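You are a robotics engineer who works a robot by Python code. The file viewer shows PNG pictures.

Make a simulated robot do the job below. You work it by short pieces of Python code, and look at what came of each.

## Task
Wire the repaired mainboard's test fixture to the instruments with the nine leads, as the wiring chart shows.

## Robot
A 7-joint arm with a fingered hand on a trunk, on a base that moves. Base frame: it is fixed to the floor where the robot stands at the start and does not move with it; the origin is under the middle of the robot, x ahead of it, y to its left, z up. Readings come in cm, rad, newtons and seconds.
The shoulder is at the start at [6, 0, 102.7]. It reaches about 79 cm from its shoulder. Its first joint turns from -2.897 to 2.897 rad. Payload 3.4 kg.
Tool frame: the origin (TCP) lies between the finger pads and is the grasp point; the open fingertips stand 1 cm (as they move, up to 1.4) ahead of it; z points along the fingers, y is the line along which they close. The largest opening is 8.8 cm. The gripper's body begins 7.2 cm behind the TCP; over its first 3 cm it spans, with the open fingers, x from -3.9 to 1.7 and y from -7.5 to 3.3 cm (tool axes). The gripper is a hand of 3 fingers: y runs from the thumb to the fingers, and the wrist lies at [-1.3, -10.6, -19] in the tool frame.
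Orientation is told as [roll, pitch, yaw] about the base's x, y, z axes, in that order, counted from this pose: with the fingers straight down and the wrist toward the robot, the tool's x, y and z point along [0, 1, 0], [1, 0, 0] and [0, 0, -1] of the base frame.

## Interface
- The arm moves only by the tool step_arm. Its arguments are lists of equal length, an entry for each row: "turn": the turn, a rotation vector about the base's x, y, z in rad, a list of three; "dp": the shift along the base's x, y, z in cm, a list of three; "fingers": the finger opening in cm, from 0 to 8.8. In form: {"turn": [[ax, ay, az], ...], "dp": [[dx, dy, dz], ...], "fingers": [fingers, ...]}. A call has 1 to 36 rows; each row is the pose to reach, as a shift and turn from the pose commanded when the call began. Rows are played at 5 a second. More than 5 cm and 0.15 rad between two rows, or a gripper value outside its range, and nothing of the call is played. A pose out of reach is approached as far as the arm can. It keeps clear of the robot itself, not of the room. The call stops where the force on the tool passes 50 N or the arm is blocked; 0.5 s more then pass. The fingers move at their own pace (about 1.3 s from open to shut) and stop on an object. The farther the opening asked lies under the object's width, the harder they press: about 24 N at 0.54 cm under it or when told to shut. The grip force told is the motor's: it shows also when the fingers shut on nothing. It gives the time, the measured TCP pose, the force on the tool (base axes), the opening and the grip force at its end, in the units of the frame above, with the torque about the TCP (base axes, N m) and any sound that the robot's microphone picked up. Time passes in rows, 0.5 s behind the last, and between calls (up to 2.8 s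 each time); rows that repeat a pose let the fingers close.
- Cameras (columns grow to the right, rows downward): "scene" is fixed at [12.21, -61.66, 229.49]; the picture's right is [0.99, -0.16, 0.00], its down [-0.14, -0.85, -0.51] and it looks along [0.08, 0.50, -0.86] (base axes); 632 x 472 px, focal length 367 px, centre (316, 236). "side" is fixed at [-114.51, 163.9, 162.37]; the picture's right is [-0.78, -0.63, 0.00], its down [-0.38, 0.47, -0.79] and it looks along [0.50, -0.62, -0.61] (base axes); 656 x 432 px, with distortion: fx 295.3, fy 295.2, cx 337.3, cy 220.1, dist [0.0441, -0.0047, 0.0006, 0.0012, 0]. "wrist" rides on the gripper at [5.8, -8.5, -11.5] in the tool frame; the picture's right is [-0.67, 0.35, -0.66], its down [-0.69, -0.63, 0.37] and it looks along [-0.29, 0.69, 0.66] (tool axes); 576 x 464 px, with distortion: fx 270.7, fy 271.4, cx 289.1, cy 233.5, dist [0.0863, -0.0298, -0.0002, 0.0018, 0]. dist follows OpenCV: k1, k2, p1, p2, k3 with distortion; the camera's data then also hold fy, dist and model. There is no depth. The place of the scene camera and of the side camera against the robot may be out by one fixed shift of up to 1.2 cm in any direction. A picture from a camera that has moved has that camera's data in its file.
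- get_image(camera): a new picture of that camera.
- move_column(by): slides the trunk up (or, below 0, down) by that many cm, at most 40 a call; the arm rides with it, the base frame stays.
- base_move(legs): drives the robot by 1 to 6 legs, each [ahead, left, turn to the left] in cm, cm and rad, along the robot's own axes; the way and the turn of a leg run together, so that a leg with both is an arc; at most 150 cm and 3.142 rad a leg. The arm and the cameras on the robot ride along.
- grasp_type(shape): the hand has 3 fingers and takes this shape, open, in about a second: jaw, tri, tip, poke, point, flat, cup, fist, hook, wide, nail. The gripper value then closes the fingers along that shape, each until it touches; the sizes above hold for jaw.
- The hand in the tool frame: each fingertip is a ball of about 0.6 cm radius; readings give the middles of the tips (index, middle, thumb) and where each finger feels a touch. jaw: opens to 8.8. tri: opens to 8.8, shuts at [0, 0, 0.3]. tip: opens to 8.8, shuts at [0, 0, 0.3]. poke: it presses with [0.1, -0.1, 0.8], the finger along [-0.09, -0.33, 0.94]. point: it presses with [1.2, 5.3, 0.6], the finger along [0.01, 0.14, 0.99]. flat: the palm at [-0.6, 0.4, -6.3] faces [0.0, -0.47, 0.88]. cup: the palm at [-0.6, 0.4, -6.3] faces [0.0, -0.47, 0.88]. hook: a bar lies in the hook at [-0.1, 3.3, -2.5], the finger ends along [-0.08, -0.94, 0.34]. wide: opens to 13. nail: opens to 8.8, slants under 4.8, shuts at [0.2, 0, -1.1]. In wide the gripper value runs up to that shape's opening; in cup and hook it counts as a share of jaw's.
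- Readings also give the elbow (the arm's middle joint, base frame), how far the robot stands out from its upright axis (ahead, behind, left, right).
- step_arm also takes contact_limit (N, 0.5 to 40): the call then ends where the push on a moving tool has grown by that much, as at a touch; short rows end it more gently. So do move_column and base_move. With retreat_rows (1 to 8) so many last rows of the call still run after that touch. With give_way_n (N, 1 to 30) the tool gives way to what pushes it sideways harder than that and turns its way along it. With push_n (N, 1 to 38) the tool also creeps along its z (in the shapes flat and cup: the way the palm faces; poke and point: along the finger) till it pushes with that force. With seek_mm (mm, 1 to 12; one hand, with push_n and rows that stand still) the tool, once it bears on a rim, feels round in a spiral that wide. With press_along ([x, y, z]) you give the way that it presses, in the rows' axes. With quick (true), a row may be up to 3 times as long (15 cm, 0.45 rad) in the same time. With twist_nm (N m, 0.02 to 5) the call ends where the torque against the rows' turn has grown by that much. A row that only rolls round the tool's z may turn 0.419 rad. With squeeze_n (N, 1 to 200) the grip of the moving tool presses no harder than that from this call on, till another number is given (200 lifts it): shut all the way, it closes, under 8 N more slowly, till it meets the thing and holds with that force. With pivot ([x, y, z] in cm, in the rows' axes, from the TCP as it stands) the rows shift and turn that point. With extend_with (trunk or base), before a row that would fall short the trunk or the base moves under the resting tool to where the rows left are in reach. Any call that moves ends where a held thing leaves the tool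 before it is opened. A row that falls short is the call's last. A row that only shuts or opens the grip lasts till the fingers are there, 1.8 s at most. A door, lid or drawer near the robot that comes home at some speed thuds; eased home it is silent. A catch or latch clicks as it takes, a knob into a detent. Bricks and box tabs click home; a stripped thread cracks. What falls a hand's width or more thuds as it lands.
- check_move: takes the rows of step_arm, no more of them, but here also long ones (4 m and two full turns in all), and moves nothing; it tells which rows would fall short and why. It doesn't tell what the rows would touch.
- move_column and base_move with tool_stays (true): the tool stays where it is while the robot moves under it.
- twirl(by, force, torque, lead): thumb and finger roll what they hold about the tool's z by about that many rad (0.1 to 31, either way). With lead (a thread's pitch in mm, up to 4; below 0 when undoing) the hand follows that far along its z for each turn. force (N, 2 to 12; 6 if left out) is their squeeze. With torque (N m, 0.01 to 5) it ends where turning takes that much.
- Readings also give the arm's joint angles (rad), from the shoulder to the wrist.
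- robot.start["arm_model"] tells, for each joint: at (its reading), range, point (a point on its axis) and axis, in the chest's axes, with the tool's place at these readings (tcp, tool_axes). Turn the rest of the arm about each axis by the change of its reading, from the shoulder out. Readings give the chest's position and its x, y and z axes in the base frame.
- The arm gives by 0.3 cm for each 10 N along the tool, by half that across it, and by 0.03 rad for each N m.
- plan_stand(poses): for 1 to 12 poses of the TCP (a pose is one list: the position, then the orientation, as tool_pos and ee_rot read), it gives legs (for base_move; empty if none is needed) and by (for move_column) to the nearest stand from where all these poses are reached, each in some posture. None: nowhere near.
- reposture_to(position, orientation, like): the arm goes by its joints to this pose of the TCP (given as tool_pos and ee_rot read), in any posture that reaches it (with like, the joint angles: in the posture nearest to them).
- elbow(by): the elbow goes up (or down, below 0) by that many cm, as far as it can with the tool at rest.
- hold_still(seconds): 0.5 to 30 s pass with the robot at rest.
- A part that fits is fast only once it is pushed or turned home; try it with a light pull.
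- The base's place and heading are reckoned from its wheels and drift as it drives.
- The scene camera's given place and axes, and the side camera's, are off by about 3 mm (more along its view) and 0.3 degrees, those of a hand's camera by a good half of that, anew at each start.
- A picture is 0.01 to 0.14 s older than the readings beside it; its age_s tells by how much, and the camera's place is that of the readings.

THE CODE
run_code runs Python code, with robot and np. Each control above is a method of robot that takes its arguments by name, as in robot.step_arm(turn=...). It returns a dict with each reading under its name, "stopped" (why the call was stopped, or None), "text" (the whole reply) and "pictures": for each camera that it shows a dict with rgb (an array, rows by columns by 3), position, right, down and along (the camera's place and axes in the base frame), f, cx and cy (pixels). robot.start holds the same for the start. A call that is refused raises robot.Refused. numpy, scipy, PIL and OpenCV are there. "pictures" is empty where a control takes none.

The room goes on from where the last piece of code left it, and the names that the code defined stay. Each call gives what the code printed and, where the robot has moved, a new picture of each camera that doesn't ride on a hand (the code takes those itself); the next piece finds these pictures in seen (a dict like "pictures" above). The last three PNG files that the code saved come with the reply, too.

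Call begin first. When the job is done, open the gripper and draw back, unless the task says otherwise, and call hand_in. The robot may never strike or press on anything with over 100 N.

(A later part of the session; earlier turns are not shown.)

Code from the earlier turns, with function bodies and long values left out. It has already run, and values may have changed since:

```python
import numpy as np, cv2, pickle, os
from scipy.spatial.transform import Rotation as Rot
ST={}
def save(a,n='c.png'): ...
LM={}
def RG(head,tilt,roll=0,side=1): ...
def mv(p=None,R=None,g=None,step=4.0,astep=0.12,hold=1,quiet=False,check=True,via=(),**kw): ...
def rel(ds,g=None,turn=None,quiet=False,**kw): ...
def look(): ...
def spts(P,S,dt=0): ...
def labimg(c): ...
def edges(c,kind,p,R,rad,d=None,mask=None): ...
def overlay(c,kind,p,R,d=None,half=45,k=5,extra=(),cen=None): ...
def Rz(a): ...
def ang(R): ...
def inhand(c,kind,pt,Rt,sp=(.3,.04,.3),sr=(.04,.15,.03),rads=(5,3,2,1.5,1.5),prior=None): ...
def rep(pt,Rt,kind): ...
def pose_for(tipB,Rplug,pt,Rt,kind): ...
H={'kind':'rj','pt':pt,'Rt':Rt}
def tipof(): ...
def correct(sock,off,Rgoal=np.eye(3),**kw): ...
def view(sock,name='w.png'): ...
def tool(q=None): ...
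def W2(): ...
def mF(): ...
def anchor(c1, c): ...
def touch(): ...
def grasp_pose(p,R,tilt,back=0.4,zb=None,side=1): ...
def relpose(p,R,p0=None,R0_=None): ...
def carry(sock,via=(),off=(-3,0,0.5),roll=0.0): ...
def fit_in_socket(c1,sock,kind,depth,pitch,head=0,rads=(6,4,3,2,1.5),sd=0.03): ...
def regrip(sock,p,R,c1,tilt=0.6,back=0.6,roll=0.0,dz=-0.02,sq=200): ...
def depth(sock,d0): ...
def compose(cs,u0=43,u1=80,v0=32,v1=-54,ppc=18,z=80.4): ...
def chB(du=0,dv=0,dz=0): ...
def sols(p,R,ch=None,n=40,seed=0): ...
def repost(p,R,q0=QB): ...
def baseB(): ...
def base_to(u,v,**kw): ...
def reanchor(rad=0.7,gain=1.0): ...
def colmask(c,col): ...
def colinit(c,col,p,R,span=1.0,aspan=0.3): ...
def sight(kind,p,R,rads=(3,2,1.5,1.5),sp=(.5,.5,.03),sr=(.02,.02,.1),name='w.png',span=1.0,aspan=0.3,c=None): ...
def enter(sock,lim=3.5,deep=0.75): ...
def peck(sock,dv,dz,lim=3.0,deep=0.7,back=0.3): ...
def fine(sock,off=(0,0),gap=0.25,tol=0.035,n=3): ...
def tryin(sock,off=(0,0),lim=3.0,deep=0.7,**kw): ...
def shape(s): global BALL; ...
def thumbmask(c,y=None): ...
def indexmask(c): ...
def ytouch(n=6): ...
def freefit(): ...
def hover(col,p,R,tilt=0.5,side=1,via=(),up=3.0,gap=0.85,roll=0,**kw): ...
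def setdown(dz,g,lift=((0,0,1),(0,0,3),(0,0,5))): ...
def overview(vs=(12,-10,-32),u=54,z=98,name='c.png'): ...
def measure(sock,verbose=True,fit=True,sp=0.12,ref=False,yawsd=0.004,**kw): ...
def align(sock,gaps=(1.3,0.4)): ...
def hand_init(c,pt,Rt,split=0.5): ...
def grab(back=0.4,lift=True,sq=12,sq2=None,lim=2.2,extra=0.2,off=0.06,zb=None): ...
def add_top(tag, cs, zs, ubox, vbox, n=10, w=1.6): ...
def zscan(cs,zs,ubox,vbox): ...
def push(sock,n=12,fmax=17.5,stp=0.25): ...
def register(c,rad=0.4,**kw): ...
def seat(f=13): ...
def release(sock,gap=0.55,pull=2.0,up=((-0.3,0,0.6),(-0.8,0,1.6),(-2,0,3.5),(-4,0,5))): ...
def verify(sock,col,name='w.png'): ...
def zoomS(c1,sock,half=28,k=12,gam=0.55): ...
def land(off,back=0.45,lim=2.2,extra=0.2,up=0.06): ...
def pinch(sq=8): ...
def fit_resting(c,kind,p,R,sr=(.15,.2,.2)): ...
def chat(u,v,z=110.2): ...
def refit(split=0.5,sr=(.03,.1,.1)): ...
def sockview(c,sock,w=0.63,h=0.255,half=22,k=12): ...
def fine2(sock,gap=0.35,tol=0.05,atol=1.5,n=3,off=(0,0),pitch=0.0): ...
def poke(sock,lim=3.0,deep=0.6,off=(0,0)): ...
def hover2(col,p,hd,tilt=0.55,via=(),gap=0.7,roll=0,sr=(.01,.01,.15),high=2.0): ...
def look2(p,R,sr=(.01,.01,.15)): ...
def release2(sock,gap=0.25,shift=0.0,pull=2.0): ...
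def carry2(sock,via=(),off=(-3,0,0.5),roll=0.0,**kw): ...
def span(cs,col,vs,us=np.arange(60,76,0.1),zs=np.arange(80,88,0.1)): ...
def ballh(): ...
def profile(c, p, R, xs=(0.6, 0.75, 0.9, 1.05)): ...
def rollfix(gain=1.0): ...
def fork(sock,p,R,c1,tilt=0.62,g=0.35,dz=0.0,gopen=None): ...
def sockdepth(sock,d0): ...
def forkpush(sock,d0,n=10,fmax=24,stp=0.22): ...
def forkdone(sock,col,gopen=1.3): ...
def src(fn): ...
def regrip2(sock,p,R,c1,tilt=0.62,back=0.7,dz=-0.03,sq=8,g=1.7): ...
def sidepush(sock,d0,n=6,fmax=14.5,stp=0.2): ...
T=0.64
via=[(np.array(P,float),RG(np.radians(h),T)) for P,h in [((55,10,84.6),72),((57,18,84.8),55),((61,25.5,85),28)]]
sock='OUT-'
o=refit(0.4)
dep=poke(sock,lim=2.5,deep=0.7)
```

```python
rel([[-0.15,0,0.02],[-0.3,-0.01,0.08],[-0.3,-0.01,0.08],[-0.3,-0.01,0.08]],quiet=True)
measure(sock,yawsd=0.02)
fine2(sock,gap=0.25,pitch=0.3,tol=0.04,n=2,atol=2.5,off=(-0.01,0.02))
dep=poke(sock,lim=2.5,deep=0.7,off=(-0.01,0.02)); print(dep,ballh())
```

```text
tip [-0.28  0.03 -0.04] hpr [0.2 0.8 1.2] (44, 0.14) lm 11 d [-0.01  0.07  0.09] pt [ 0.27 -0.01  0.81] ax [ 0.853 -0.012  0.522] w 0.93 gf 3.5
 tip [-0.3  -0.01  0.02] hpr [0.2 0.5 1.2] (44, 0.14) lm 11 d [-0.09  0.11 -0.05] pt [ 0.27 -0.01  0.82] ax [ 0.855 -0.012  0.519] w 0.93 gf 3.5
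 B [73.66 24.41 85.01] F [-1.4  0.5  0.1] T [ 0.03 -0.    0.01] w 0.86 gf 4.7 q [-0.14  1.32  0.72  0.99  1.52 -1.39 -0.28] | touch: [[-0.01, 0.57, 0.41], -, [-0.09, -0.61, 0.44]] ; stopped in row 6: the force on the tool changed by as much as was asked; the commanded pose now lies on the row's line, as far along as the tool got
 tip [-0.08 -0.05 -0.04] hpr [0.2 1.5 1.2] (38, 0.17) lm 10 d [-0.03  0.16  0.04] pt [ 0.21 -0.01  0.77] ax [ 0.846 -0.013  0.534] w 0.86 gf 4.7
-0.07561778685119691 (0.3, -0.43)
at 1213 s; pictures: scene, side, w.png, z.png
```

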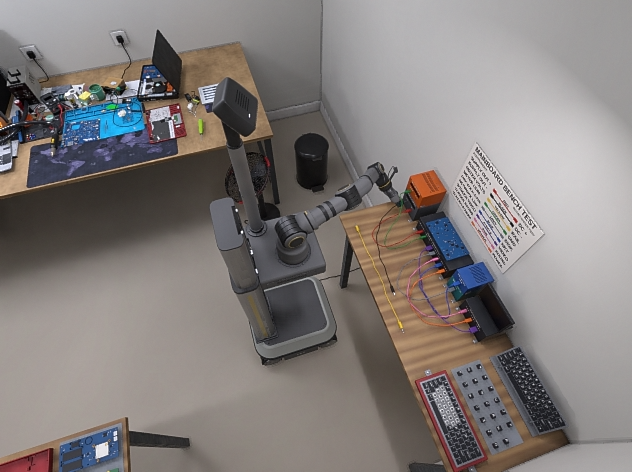

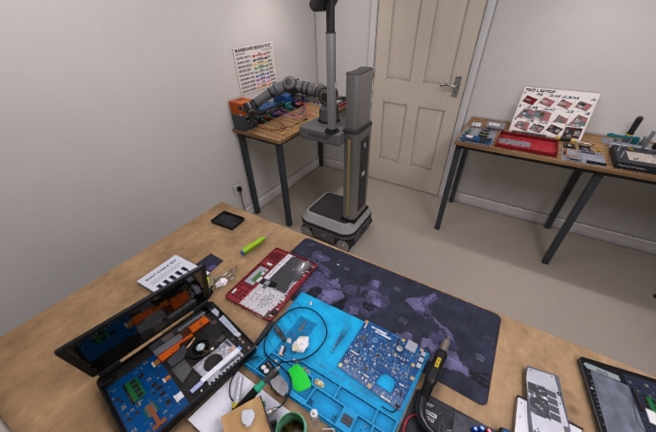

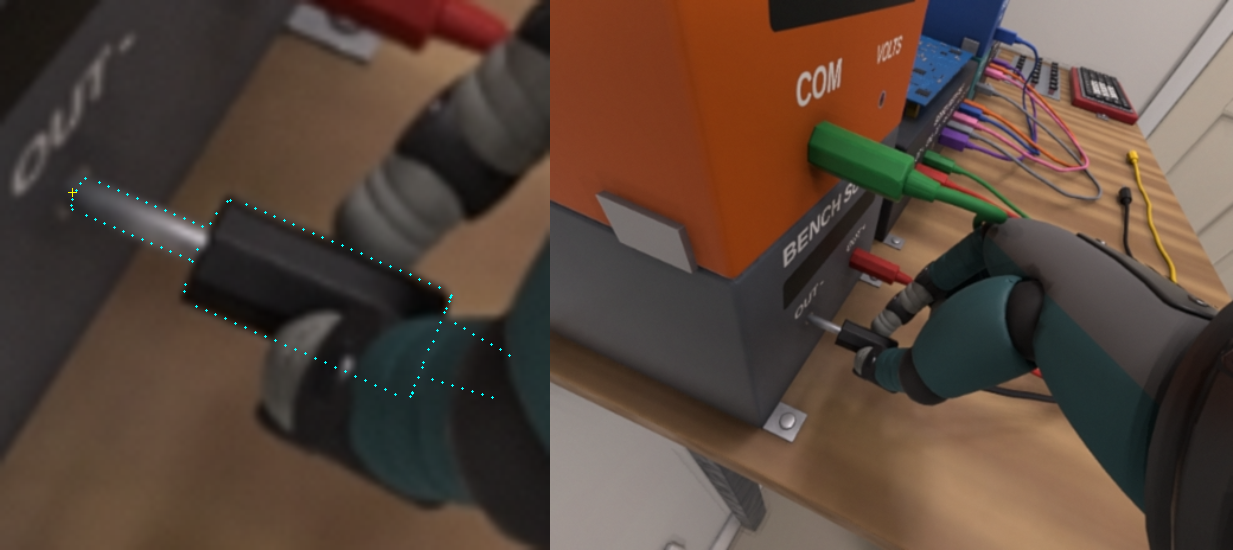

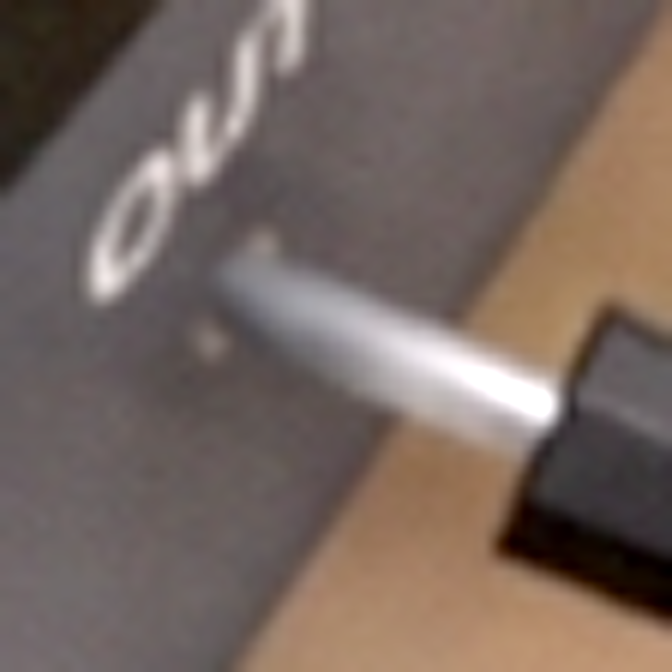

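```python
rel([[-0.3,0,0],[-0.8,0.2,0],[-1.6,0.8,-0.2],[-2.6,1.4,-0.8],[-3.6,1.8,-1.8],[-4.2,1.9,-2.8],[-4.2,1.9,-2.8]],contact_limit=4)
o=refit(0.4); print(ballh())
p0,R0_=tool(); pp=p0+R0_@H['pt']; print(pp)
dz=pp[2]-80.62
setdown(dz+0.05,1.95,lift=((0,0,0.3),(-0.2,0,0.8),(-0.6,0,1.6),(-0.6,0,1.6)))
look2([pp[0],pp[1],80.62],Rz(0.0),sr=(.01,.01,.15))
```

```text
B [69.51 26.44 82.35] F [-0.1  0.7 -0.2] T [-0.01 -0.03 -0.02] w 0.71 gf 2.9 q [-0.15  1.3   0.72  1.17  1.51 -1.4  -0.1 ] | touch: [[0.0, 0.62, 0.33], -, [-0.06, -0.61, 0.39]]
 in tool [ 0.266 -0.02   0.844] axis [ 0.87  -0.062  0.49 ] | bench tip [73.187 26.621 81.837] head/pitch/roll deg [ 3.2 -1.5  1.1]
(57, 0.11) touch [-0.013  0.1  ] [[0.11, 0.97, 0.33], [-0.77, -0.3, -4.48], [-0.14, -1.06, 0.26]]
(0.35, -0.5)
[70.168 26.454 81.758]
 B [69.3  26.38 81.13] F [-0.1  0.1  0.3] T [ 0.    0.   -0.03] w 0.71 gf 2.8 q [-0.16  1.33  0.7   1.15  1.51 -1.4  -0.09] | touch: [[-0.02, 0.61, 0.43], -, [-0.12, -0.61, 0.36]]
 plug [70.18 26.41 80.62] [-1. -0.  0.] (7, 0.13)
at 1220 s; pictures: scene, side, w.png
```

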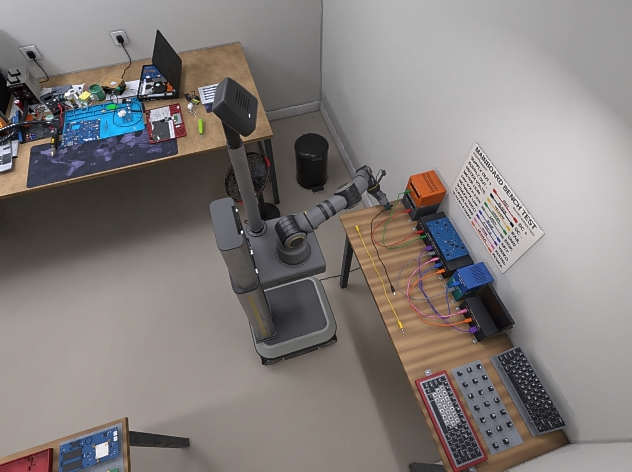

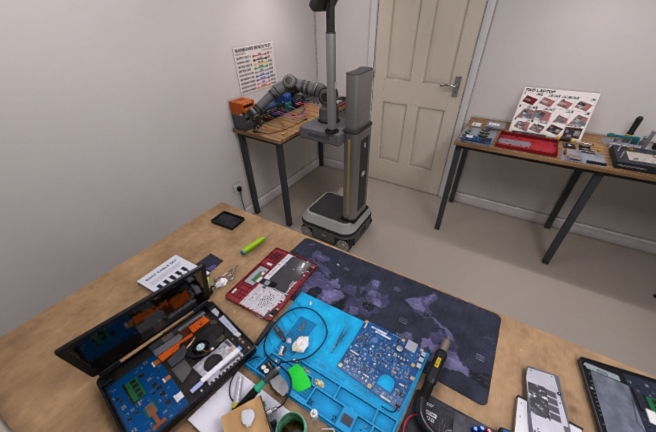

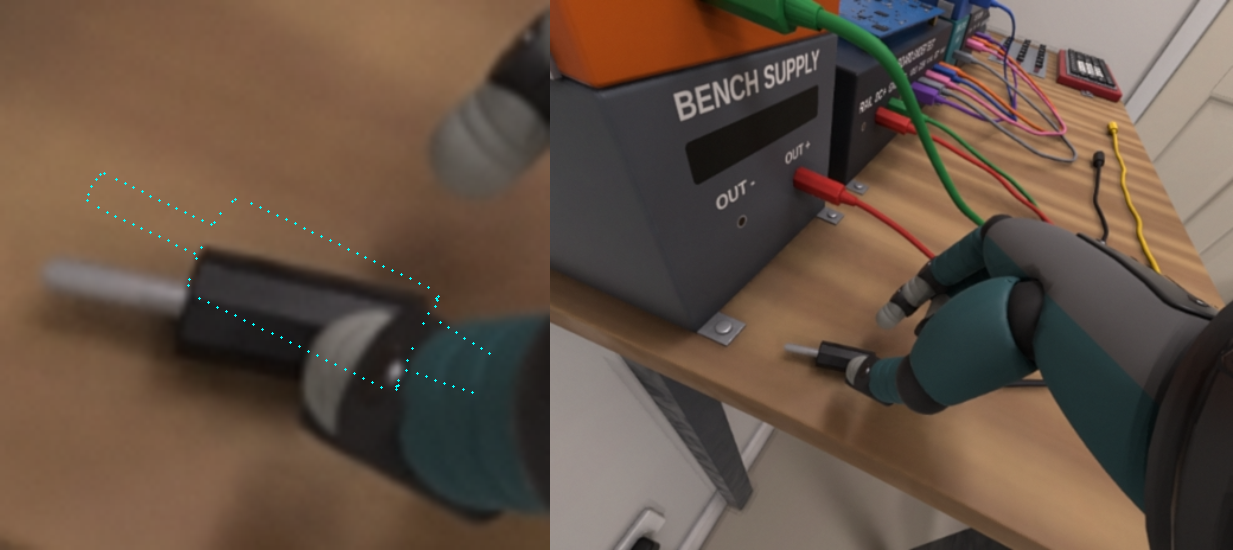

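```python
c=look(); c1,x,n=register(c); save(sockview(c1,'OUT-'),'z.png')
reanchor()
look2([70.15,26.85,80.62],Rz(np.radians(20)),sr=(.01,.01,.15))
```

```text
register n 16 d [ 0.032  0.032 -0.002] mrad [ 1.4 -0.2 -1.3]
register n 16 d [ 0.034  0.034 -0.002] mrad [ 1.6 -0.3 -1.6]
 plug [70.15 26.87 80.62] [14.2 -0.  -0. ] (40, 0.12)
at 1220 s; pictures: z.png, w.png
```

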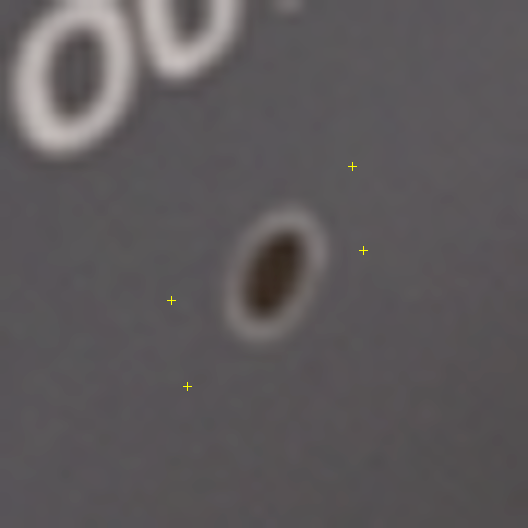

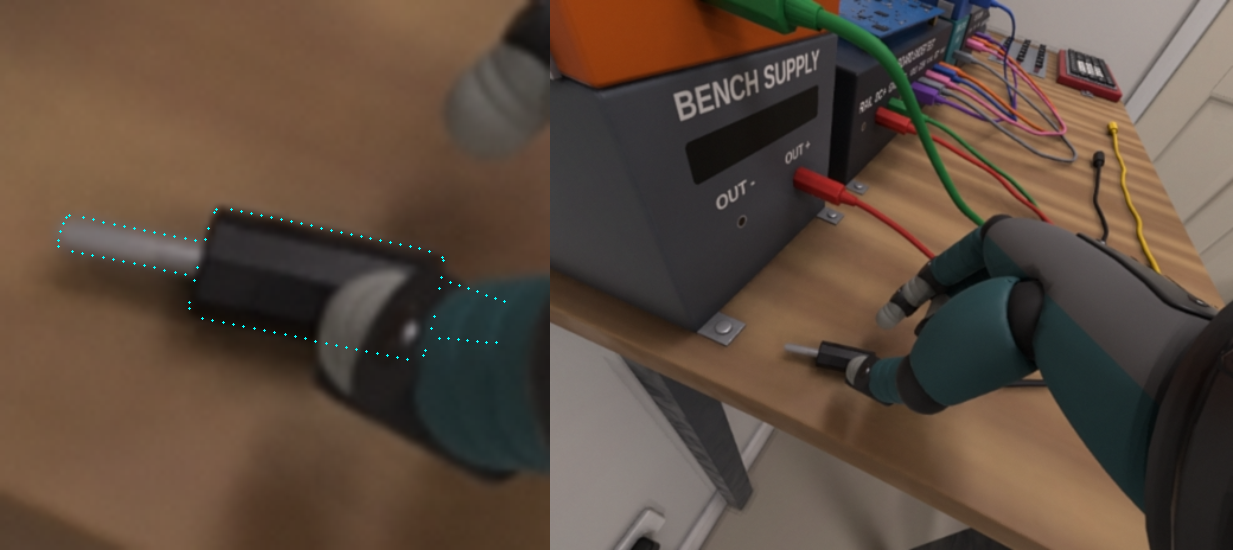

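```python
H['tilt']=0.64
pg=land((0,0,0),back=0.6,lim=3.0,extra=0.25,up=0.0)
print(mF())
look2(H['p'],H['R'],sr=(.01,.01,.05))
o=pinch(7); print(ballh(),mF())
save(np.hstack([o,cv2.resize(look()['rgb'],(683,550))]),'w.png')
```

```text
B [69.42 26.65 81.03] F [-0.8 -0.3  0. ] T [ 0.06 -0.02 -0.05] w 2.05 gf 0.1 q [-0.09  1.22  0.64  1.46  1.28 -1.2   0.04] | touch: [-, -, [-0.35, -1.83, 0.99]] ; stopped in row 11: the force on the tool changed by as much as was asked; the commanded pose now lies on the row's line, as far along as the tool got
[0.226 0.218 0.42 ]
 plug [70.14 26.88 80.62] [13.8  0.  -0. ] (35, 0.13)
 B [69.45 26.66 81.02] F [-0.8  0.1  0.7] T [-0.01  0.02  0.02] w 0.68 gf 3.4 q [-0.09  1.22  0.64  1.45  1.28 -1.2   0.04] | mean force: [-0.05, 0.22, 1.24] ; touch: [[0.0, 0.72, 0.37], -, [0.04, -0.62, 0.3]]
 in tool [0.354 0.051 0.812] axis [ 0.8   -0.035  0.599] | bench tip [73.114 27.627 80.584] head/pitch/roll deg [16.   0.   0.1]
(61, 0.11) touch [ 0.05 -0.03] [[0.05, 1.11, 0.34], [-0.69, -0.3, -4.52], [0.09, -1.06, 0.18]]
(0.21, -0.59) [-0.016  0.225  1.24 ]
at 1227 s; pictures: scene, side, w.png
```

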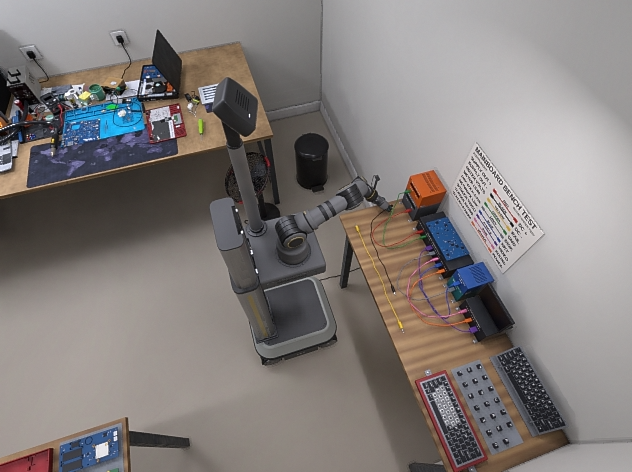

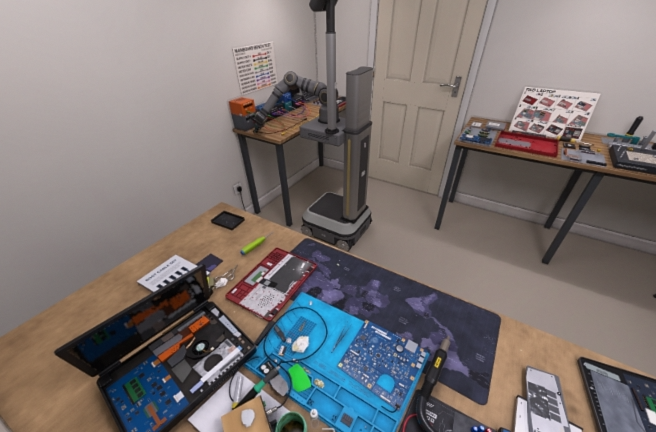

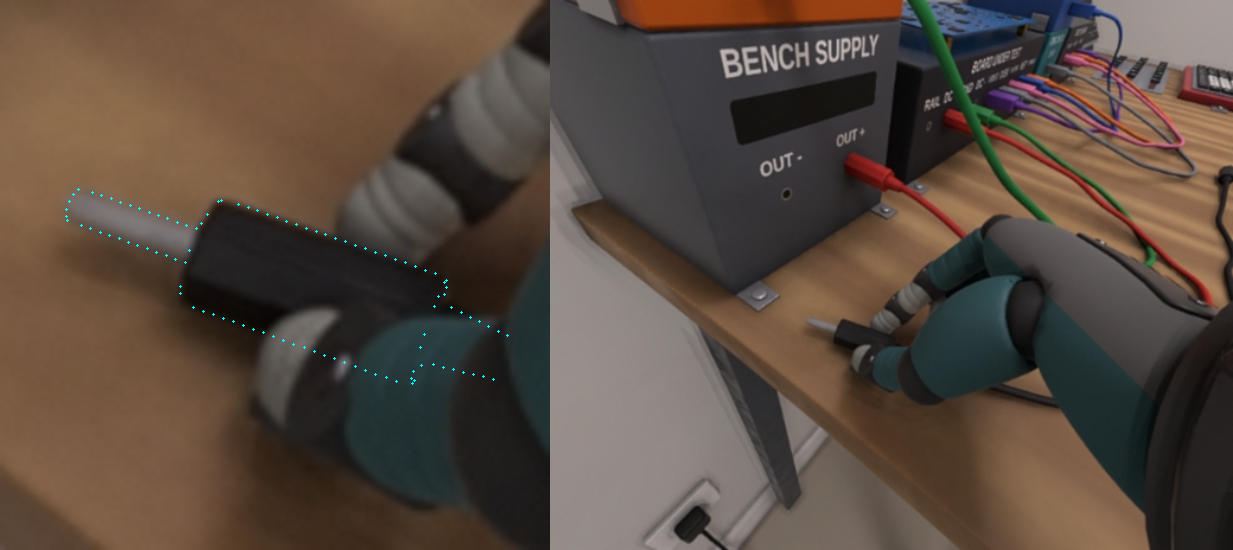

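```python
rel([[0,0,0]]*3,g=1.4)
print(ST['r']['fingertips'])
r=rel([[0,0,-z] for z in (0.06,0.12,0.18,0.24,0.3,0.36,0.36)],contact_limit=3.5)
r=rel([[0,0,-0.03]]*3); print(mF())
look2(H['p'],H['R'],sr=(.01,.01,.05))
o=pinch(7); print(ballh(),mF())
save(np.hstack([o,cv2.resize(look()['rgb'],(683,550))]),'w.png')
```

```text
B [69.46 26.65 81.02] F [0.1 0.5 0.6] T [ 0.01 -0.   -0.02] w 1.18 gf 0.1 q [-0.09  1.22  0.64  1.45  1.28 -1.2   0.04] | mean force: [-0.06, -0.11, 0.49]
[[0.06, 1.33, 0.41], [-0.69, -0.3, -4.52], [0.12, -1.36, 0.24]]
 B [69.4  26.62 81.01] F [1.  0.7 3. ] T [-0.04  0.03  0.01] w 1.36 gf 0.1 q [-0.09  1.22  0.64  1.46  1.28 -1.2   0.05] | touch: [[-0.4, 1.5, 1.04], -, -] ; stopped in row 6: the force on the tool changed by as much as was asked; the commanded pose now lies on the row's line, as far along as the tool got
 B [69.42 26.63 80.99] F [-0.6  0.1  1.8] T [ 0.01 -0.02  0.  ] w 1.56 gf 0.0 q [-0.09  1.22  0.64  1.45  1.28 -1.2   0.04] | mean force: [-0.1, 0.73, 2.16] ; touch: [[-0.47, 1.55, 1.0], -, [-0.38, -1.7, 1.0]]
[0.012 0.737 2.16 ]
 plug [70.18 26.94 80.62] [15.8  0.1 -0. ] (36, 0.16)
 B [69.44 26.66 81.  ] F [ 0.8 -0.   2.5] T [ 0.01 -0.    0.01] w 0.7 gf 3.4 q [-0.09  1.22  0.64  1.45  1.28 -1.2   0.04] | mean force: [-0.2, -0.21, 2.32] ; touch: [[0.05, 0.66, 0.5], -, [0.01, -0.68, 0.36]]
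 in tool [ 0.393 -0.021  0.775] axis [ 0.8   -0.027  0.599] | bench tip [73.099 27.688 80.614] head/pitch/roll deg [15.7  0.1  0. ]
(61, 0.11) touch [-0.01  0.03] [[0.18, 1.04, 0.35], [-0.69, -0.3, -4.52], [0.12, -1.08, 0.27]]
(0.15, -0.6) [-0.23  -0.177  2.32 ]
at 1233 s; pictures: scene, side, w.png
```

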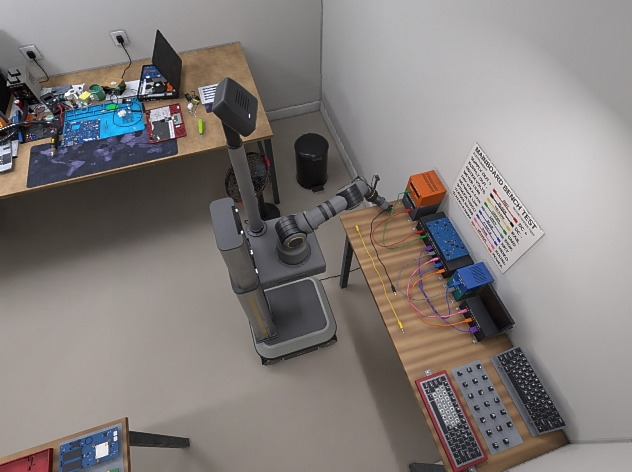

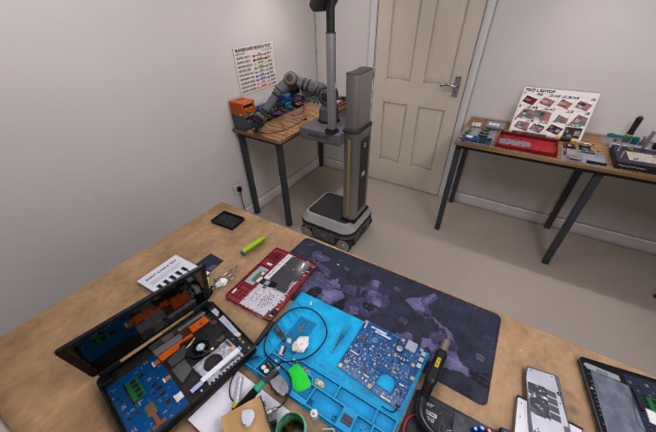

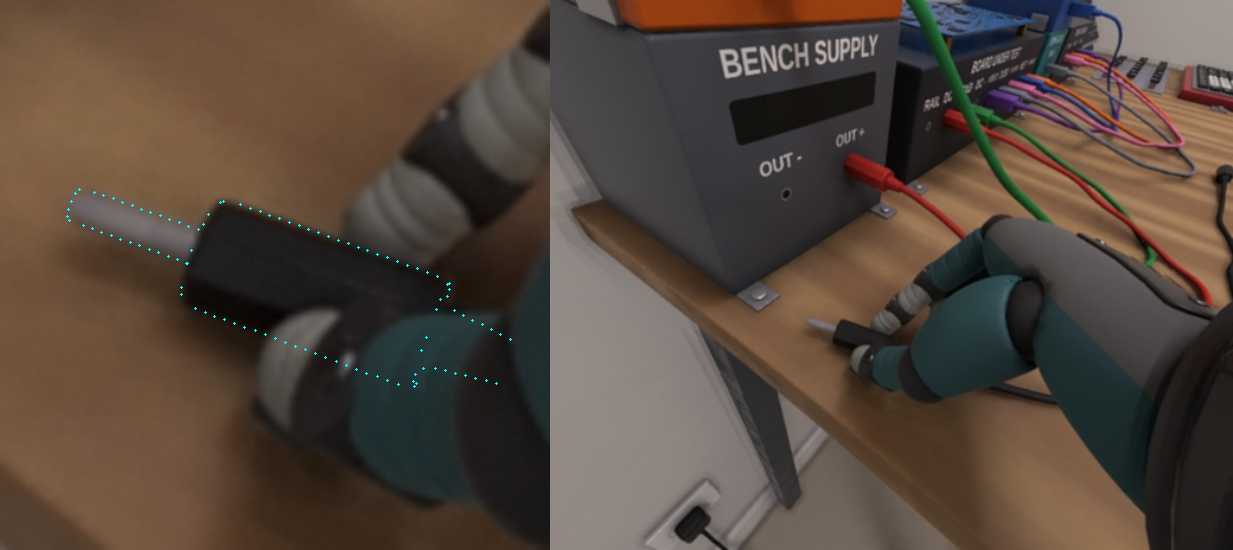

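```python
Ra=RG(-0.03,0.64); Rp=Ra@H['Rt']; print(np.degrees(ang(Rp)))
pa=np.array([76.0,24.64,80.62+0.35])-Ra@tipof()
p0,R0_=tool()
mv(pa,Ra,via=[(p0+[0,0,0.35],R0_)],step=0.8,astep=0.05,hold=1,contact_limit=3.5)
r=rel([[0,0,-z] for z in (0.1,0.2,0.28,0.36,0.44,0.44)],contact_limit=2.0)
o=refit(0.4,sr=(.02,.1,.04)); print(ballh())
c=look(); c1,x,n=register(c); c1['pmask']=thumbmask(c1)
p=c1['TP']+c1['TR']@H['pt']; R=c1['TR']@H['Rt']; print(p,np.degrees(ang(R)))
p2,R2,d,q=fit_resting(c1,'ban',np.array([p[0],p[1],80.62]),Rz(ang(R)[0]),sr=(.01,.01,.1)); print(p2,np.degrees(ang(R2)),q, (c1['TR'].T@(p2-c1['TP'])).round(3),(c1['TR'].T@R2[:,0]).round(3))
save(np.hstack([o,overlay(c1,'ban',p2,R2,half=55),cv2.resize(c['rgb'],(683,550))]),'w.png')
```

```text
[-0.155  0.131  0.267]
 B [72.09 24.6  81.35] F [0.  0.2 0.5] T [-0.03  0.01  0.  ] w 0.82 gf 2.6 q [-0.16  1.36  0.65  1.09  1.44 -1.35 -0.04] | touch: [[0.03, 0.77, 0.41], -, [0.0, -0.51, 0.31]]
 B [72.26 24.67 80.92] F [-0.  -0.1  1.5] T [ 0.02 -0.02  0.02] w 0.84 gf 3.2 q [-0.17  1.37  0.65  1.08  1.44 -1.34 -0.04] | touch: [[0.01, 0.75, 0.41], -, [0.07, -0.7, 0.35]]
 in tool [0.365 0.039 0.809] axis [ 0.792 -0.035  0.61 ] | bench tip [76.057 24.62  80.447] head/pitch/roll deg [0.3 0.9 0.1]
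(45, 0.12) touch [0.048 0.004] [[0.05, 1.08, 0.5], [-0.66, -0.32, -4.54], [0.06, -1.13, 0.31]]
(0.19, -0.6)
register n 14 d [-0.056 -0.022  0.028] mrad [2.5 0.2 0.4]
[72.977 24.583 80.521] [0.345 0.895 0.249]
[72.945 24.658 80.62 ] [0.646 0.    0.008] (25, 0.13) [ 0.397 -0.035  0.71 ] [ 0.801 -0.04   0.597]
at 1237 s; pictures: scene, side, w.png
```

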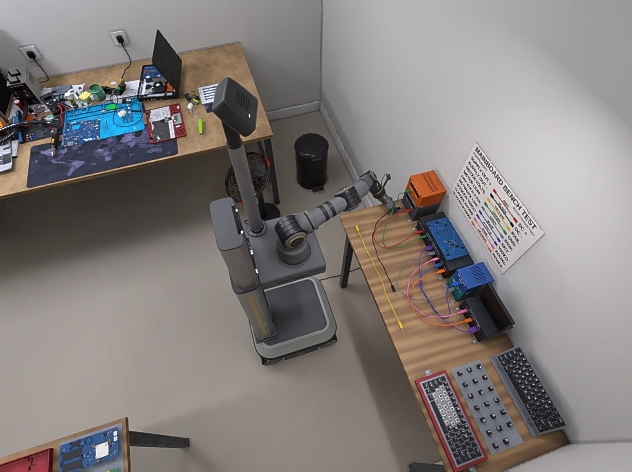

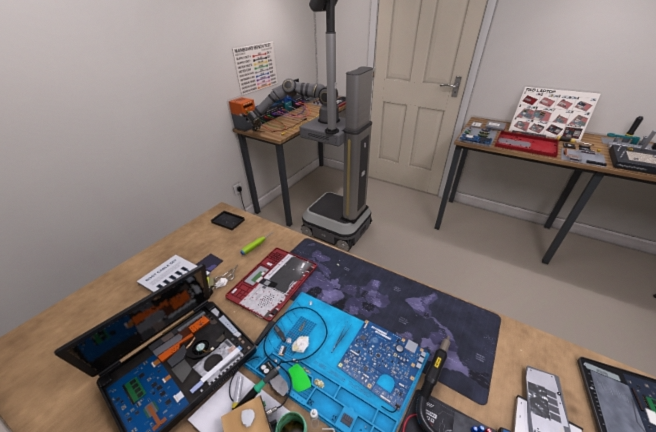

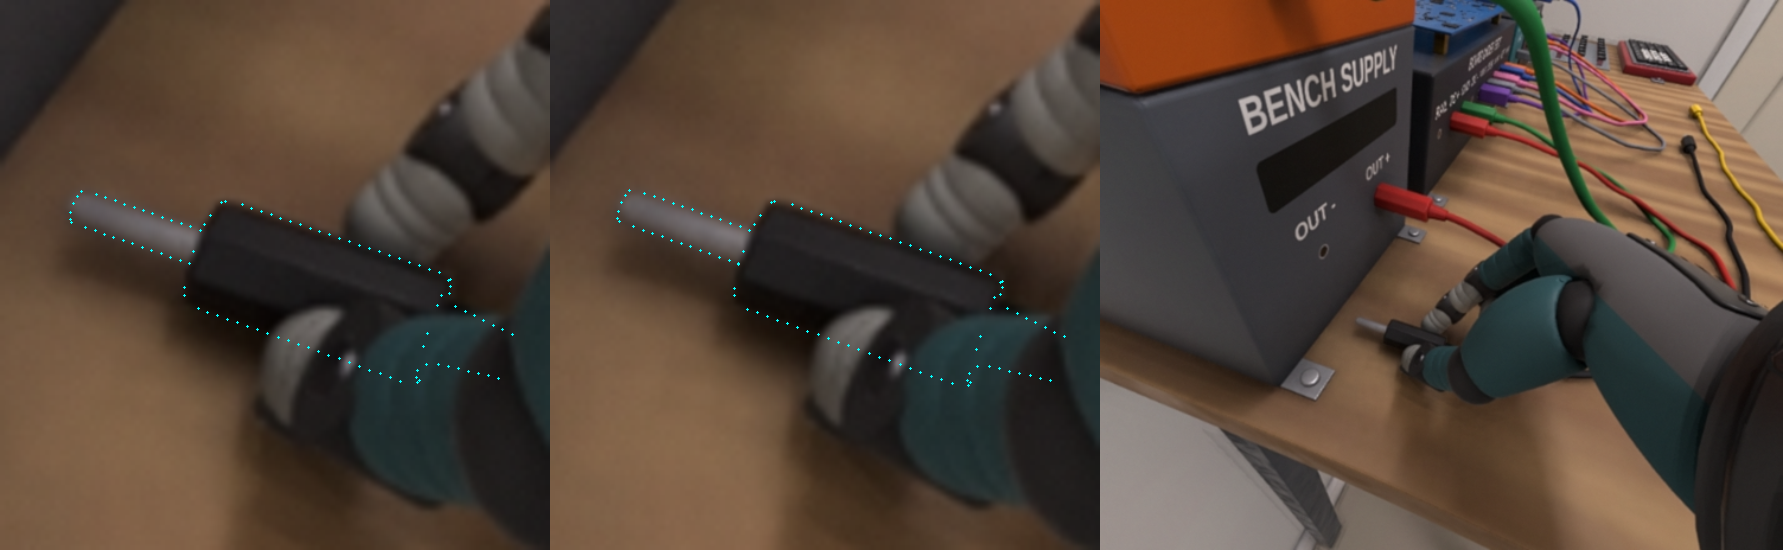

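```python
H['pt']=0.5*(H['pt']+c1['TR'].T@(p2-c1['TP'])); H['Rt']=c1['TR'].T@R2
rel([[0,0,0.4],[0.05,0,1.0],[0.15,0,2],[0.3,0,3],[0.45,0,3.85],[0.45,0,3.85],[0.45,0,3.85]],squeeze_n=7)
H['pt'],H['Rt'],q=inhand(look(),'ban',H['pt'],H['Rt'],sp=(.2,.01,.1),sr=(.01,.1,.003),rads=(4,3,2,1.5))
measure(sock,ref=True,yawsd=0.004,sp=0.2); print(ballh())
fine2(sock,gap=0.3,pitch=0.3,tol=0.045,n=3,atol=2.0)
dep=poke(sock,lim=2.5,deep=0.7); print(dep,ballh())
```

```text
B [72.68 24.49 84.71] F [ 0.3  0.2 -0.5] T [ 0.01 -0.   -0.02] w 0.84 gf 3.2 q [-0.14  1.28  0.68  1.12  1.48 -1.37 -0.08] | mean force: [0.0, -0.33, 0.15] ; touch: [[-0.01, 0.69, 0.34], -, [0.08, -0.64, 0.29]]
 tip [-0.83 -0.1  -0.14] hpr [ 0.6 -1.1  0. ] (46, 0.11) lm 13 d [ 0.01  0.06 -0.07] pt [0.37 0.03 0.77] ax [ 0.812 -0.04   0.582] w 0.84 gf 3.2
(0.18, -0.58)
 tip [-0.27  0.03  0.02] hpr [ 0.6 -1.   0. ] (41, 0.13) lm 12 d [-0.07  0.15 -0.  ] pt [0.37 0.03 0.78] ax [ 0.812 -0.04   0.583] w 0.84 gf 2.6
 B [74.1  24.7  84.75] F [-0.6 -0.8 -0.4] T [ 0.02 -0.    0.01] w 0.64 gf 4.6 q [-0.17  1.32  0.67  1.02  1.48 -1.37 -0.14] | touch: [[-0.01, 0.71, 0.49], -, [-0.01, -0.59, 0.25]] ; stopped in row 9: the force on the tool changed by as much as was asked; the commanded pose now lies on the row's line, as far along as the tool got
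 tip [0.5  0.01 0.02] hpr [ 0.5 -3.1  0. ] (36, 0.17) lm 10 d [-0.05 -0.02  0.  ] pt [0.31 0.03 0.8 ] ax [ 0.832 -0.04   0.553] w 0.64 gf 4.6
0.49786182338439744 (0.25, -0.53)
at 1243 s; pictures: scene, side, w.png, z.png
```

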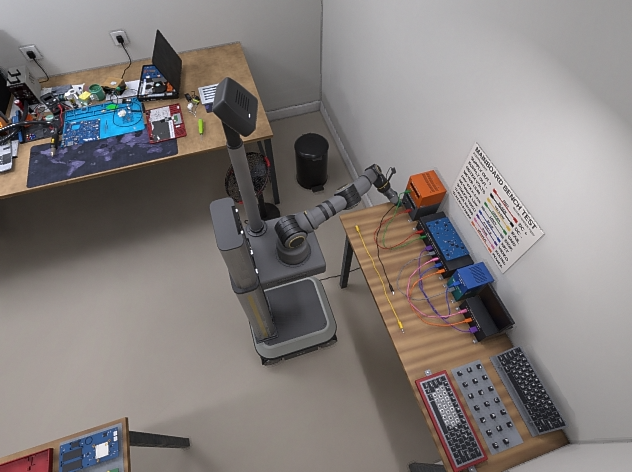

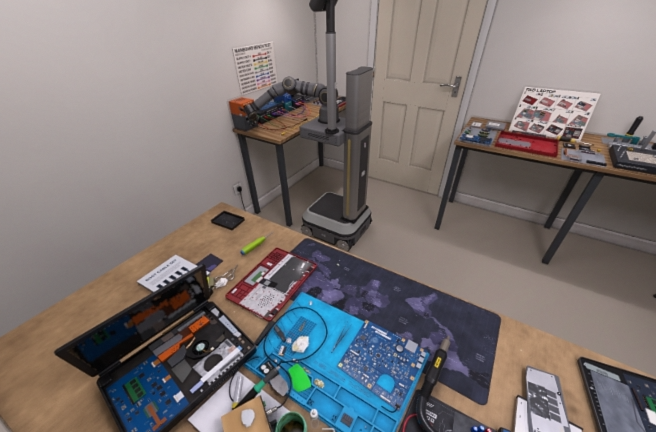

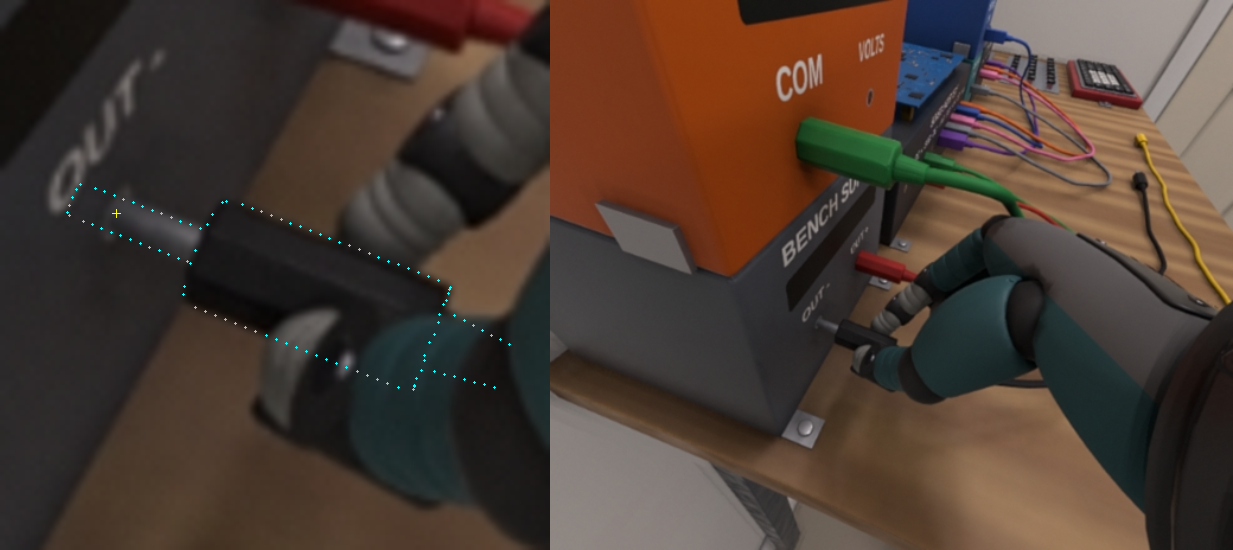

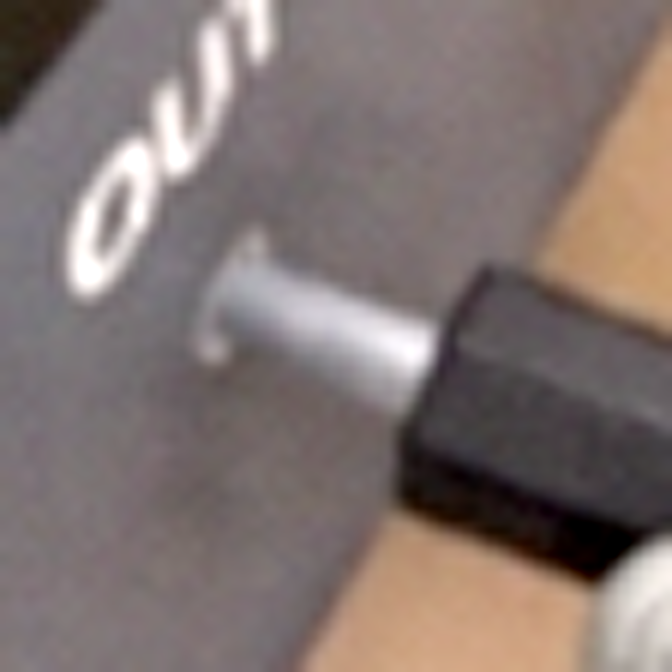

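```python
rel([[0.03,0,0],[0,0,0],[0,0,0],[0,0,0]],g=1.7)
c1=register(look())[0]; c1['pmask']=thumbmask(c1); p,R=fit_in_socket(c1,sock,'ban',0.5,-0.03,0)
p,R,c1=regrip2(sock,p,R,c1,tilt=0.64,back=0.7,dz=0.0)
```

```text
B [74.11 24.71 84.75] F [ 0.2 -0.4  0.2] T [ 0.02 -0.03  0.01] w 1.43 gf 0.0 q [-0.17  1.32  0.67  1.02  1.48 -1.37 -0.14] | mean force: [-0.34, -0.2, -0.32]
register n 10 d [-0.048 -0.016 -0.001] mrad [ 1.6  0.3 -1. ]
 depth 0.46 p [74.74 24.62 84.25] hpr [ 0.3 -4.3  0.1] (41, 0.12)
 B [73.78 24.73 84.45] F [-0.3  0.6  0. ] T [ 0.01 -0.02 -0.06] w 1.43 gf 0.1 q [-0.15  1.3   0.67  1.08  1.46 -1.34 -0.12] | 
 regrip residual [-0.02 -0.02 -0.07]
 depth 0.46 p [74.74 24.6  84.24] hpr [ 0.7 -4.6  0.2] (42, 0.19)
 tips [[74.03 23.12 84.02]
 [74.   26.06 84.13]] want [74.05 24.59 84.18]
at 1248 s; pictures: scene, side, w.png
```

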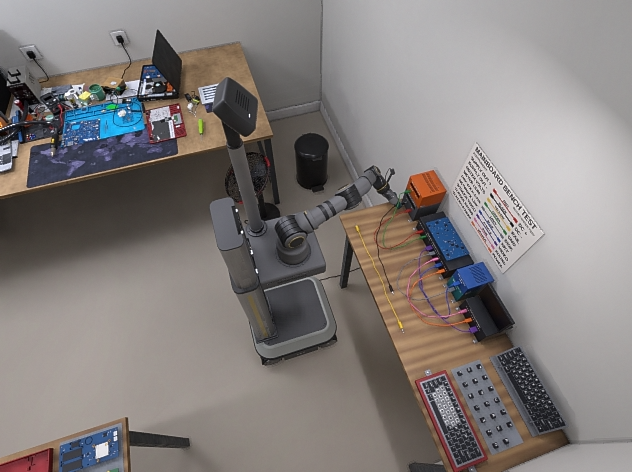

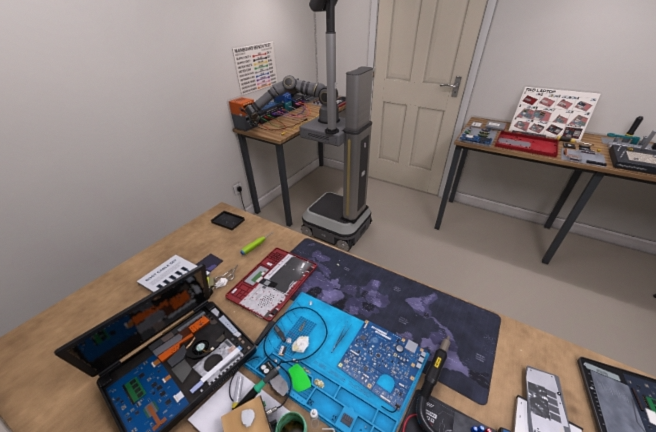

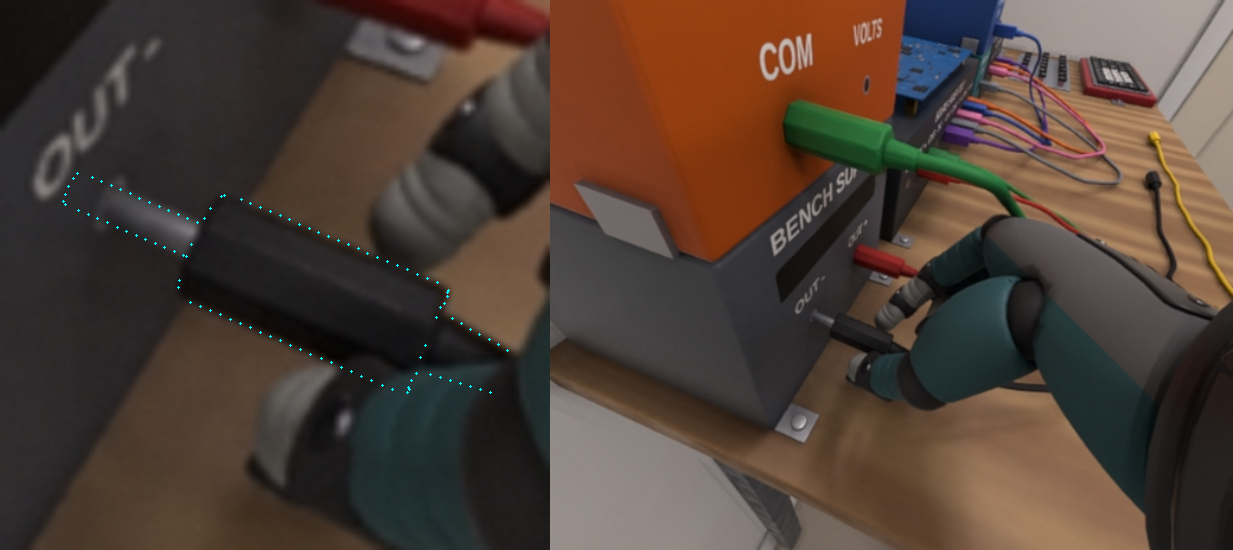

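```python
rel([[0,0,0.04]]*4,g=0.0,squeeze_n=10)
rel([[0.03,0.01,0.08],[0.06,0.02,0.16],[0.1,0.03,0.22],[0.1,0.03,0.22],[0.1,0.03,0.22]],contact_limit=4)
d0=sockdepth(sock,0.5)
rel([[0.1,0,0]]+[[0.2,0,0]]*3,contact_limit=8,squeeze_n=16); d0=sockdepth(sock,d0+0.05)
rel([[0,0,0]]*3,g=0.0,squeeze_n=200,quiet=True)
sn,d0=sidepush(sock,d0,n=9)
```

```text
B [73.78 24.5  84.29] F [ 0.1 -0.4 -0.5] T [-0.02  0.02 -0.04] w 0.54 gf 9.9 q [-0.14  1.3   0.67  1.08  1.46 -1.34 -0.12] | mean force: [-0.39, -0.67, 0.04] ; touch: [[0.21, 0.66, 0.25], -, [0.16, -0.54, 0.23]]
 B [73.81 24.53 84.52] F [-3.2 -2.  -1.1] T [-0.02  0.02 -0.04] w 0.55 gf 9.8 q [-0.14  1.3   0.67  1.08  1.47 -1.34 -0.12] | mean force: [-2.41, -1.71, -0.42] ; touch: [[0.17, 0.68, 0.42], -, [0.13, -0.53, 0.18]]
 depth 0.49 p [74.77 24.54 84.45] hpr [2.  0.  0.2] (43, 0.16)
 B [74.01 24.51 84.57] F [-3.8 -0.4 -0.4] T [ 0.01  0.01 -0.01] w 0.6 gf 16.2 q [-0.15  1.31  0.67  1.06  1.47 -1.34 -0.13] | mean force: [-4.1, -1.22, -0.91] ; touch: [[0.04, 0.71, 0.34], -, [0.07, -0.52, 0.28]]
 depth 0.57 p [74.85 24.6  84.52] hpr [0.6 1.5 0.2] (39, 0.2)
 F [-3.2 -0.1 -0.7] [[0.12, 0.65, 0.4], None, [0.13, -0.53, 0.22]] 0.48 23.3 None  depth 0.78 p [75.05 24.52 84.52] hpr [2.5 1.6 0.2] (42, 0.21)
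 F [-3.5 -0.1 -0.5] [[0.08, 0.74, 0.32], None, [0.1, -0.47, 0.17]] 0.48 24.3 None  depth 0.97 p [75.25 24.54 84.46] hpr [2.2 0.3 0.2] (42, 0.18)
 F [-5.9 -0.6 -0.6] [[0.09, 0.76, 0.27], None, [0.06, -0.47, 0.19]] 0.48 24.2 None  depth 1.05 p [75.33 24.55 84.48] hpr [2.1 0.8 0.1] (41, 0.28)
 F [-8.9 -0.7 -1.3] [[0.05, 0.69, 0.28], None, [0.06, -0.45, 0.21]] 0.48 24.3 None  depth 1.1 p [75.38 24.55 84.51] hpr [2.  1.6 0.1] (39, 0.22)
 F [-9.7 -1.7 -1.1] [[0.06, 0.68, 0.25], None, [-0.12, -0.6, 0.26]] 0.48 23.9 None  depth 1.19 p [75.46 24.57 84.46] hpr [1.7 0.1 0.1] (41, 0.21)
 F [-10.8  -0.4  -1.2] [[0.12, 0.68, 0.31], None, [0.01, -0.57, 0.18]] 0.54 24.3 snap  depth 1.53 p [75.81 24.55 84.43] hpr [ 2.7 -0.8  0.1] (40, 0.28)
[[75.22 23.57 84.26]
 [75.16 25.55 84.37]]
at 1259 s; pictures: scene, side, w.png
```

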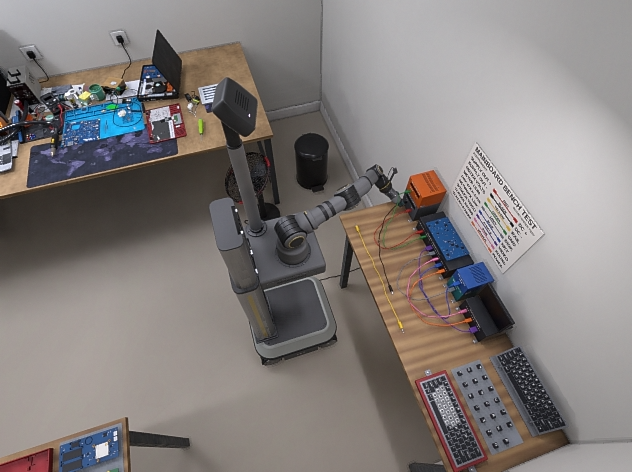

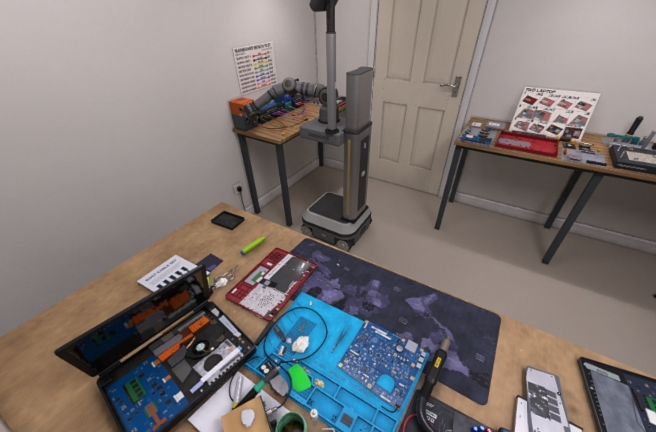

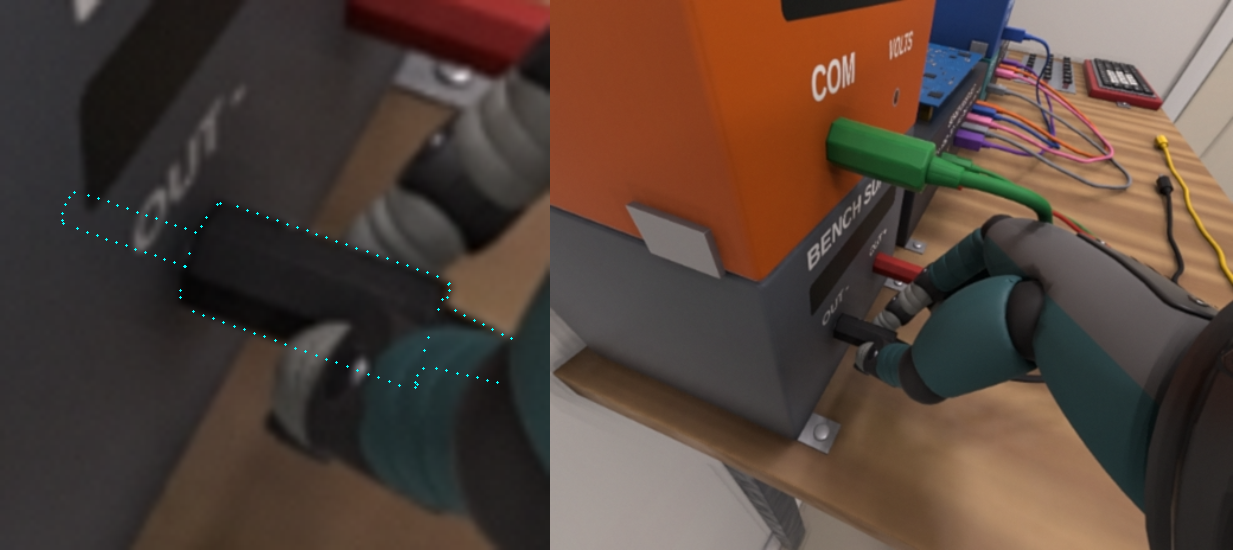

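```python
rel([[0.05,0.04,0]]+[[0.1,0.06,0]]*3,quiet=True); print(mF().round(1)); d0=sockdepth(sock,1.6)
seat(13.5); d0=sockdepth(sock,1.6)
for i in range(8):
    f=mF()[0]
    if f>2: break
    rel([[-np.clip((2.6-f)*0.035,0.06,0.35),0,0]]*3,quiet=True)
print('pull test',mF().round(1),ST['r'].get('heard')); d0=sockdepth(sock,1.6)
rel([[0.12,0,0],[0.25,0,0],[0.25,0,0]],quiet=True)
rel([[0,0,0],[-0.08,0,0],[-0.08,0,0],[-0.08,0,0]],g=2.0)
LM['s_'+sock]['off']=True
rel([(-0.3,0,0.3),(-0.9,0,0.9),(-1.8,0.3,1.6),(-3,1.0,2.0),(-3,1.0,2.0)],contact_limit=5)
verify(sock,'black');
```

```text
[-9.  -0.7 -0.9]
 depth 1.59 p [75.87 24.55 84.43] hpr [ 2.6 -1.   0.1] (39, 0.3)
 seat [-9.4 -0.7 -1.4]
 seat [-12.6  -0.9  -1.8]
 seat [-15.5  -1.7  -2. ]
 depth 1.65 p [75.93 24.57 84.44] hpr [ 1.9 -0.7  0. ] (38, 0.22)
pull test [ 2.8 -0.4 -1.8] None
 depth 1.65 p [75.93 24.63 84.46] hpr [-0.2  0.6  0.1] (41, 0.18)
 B [75.05 24.61 84.47] F [-1.7 -0.3  0.6] T [-0.03  0.   -0.03] w 2.13 gf 0.0 q [-0.17  1.34  0.67  0.98  1.47 -1.33 -0.18] | mean force: [-0.07, -0.25, -0.35]
 B [72.   25.54 86.61] F [-0.4 -0.7 -0.8] T [-0.04  0.01  0.  ] w 2.13 gf 0.2 q [-0.13  1.22  0.69  1.2   1.49 -1.38 -0.08] | 
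register n 14 d [-0.048  0.069 -0.067] mrad [-1.  1.  0.]
 gap to the front -0.04 (57, 0.15)
at 1271 s; pictures: scene, side, w.png
```

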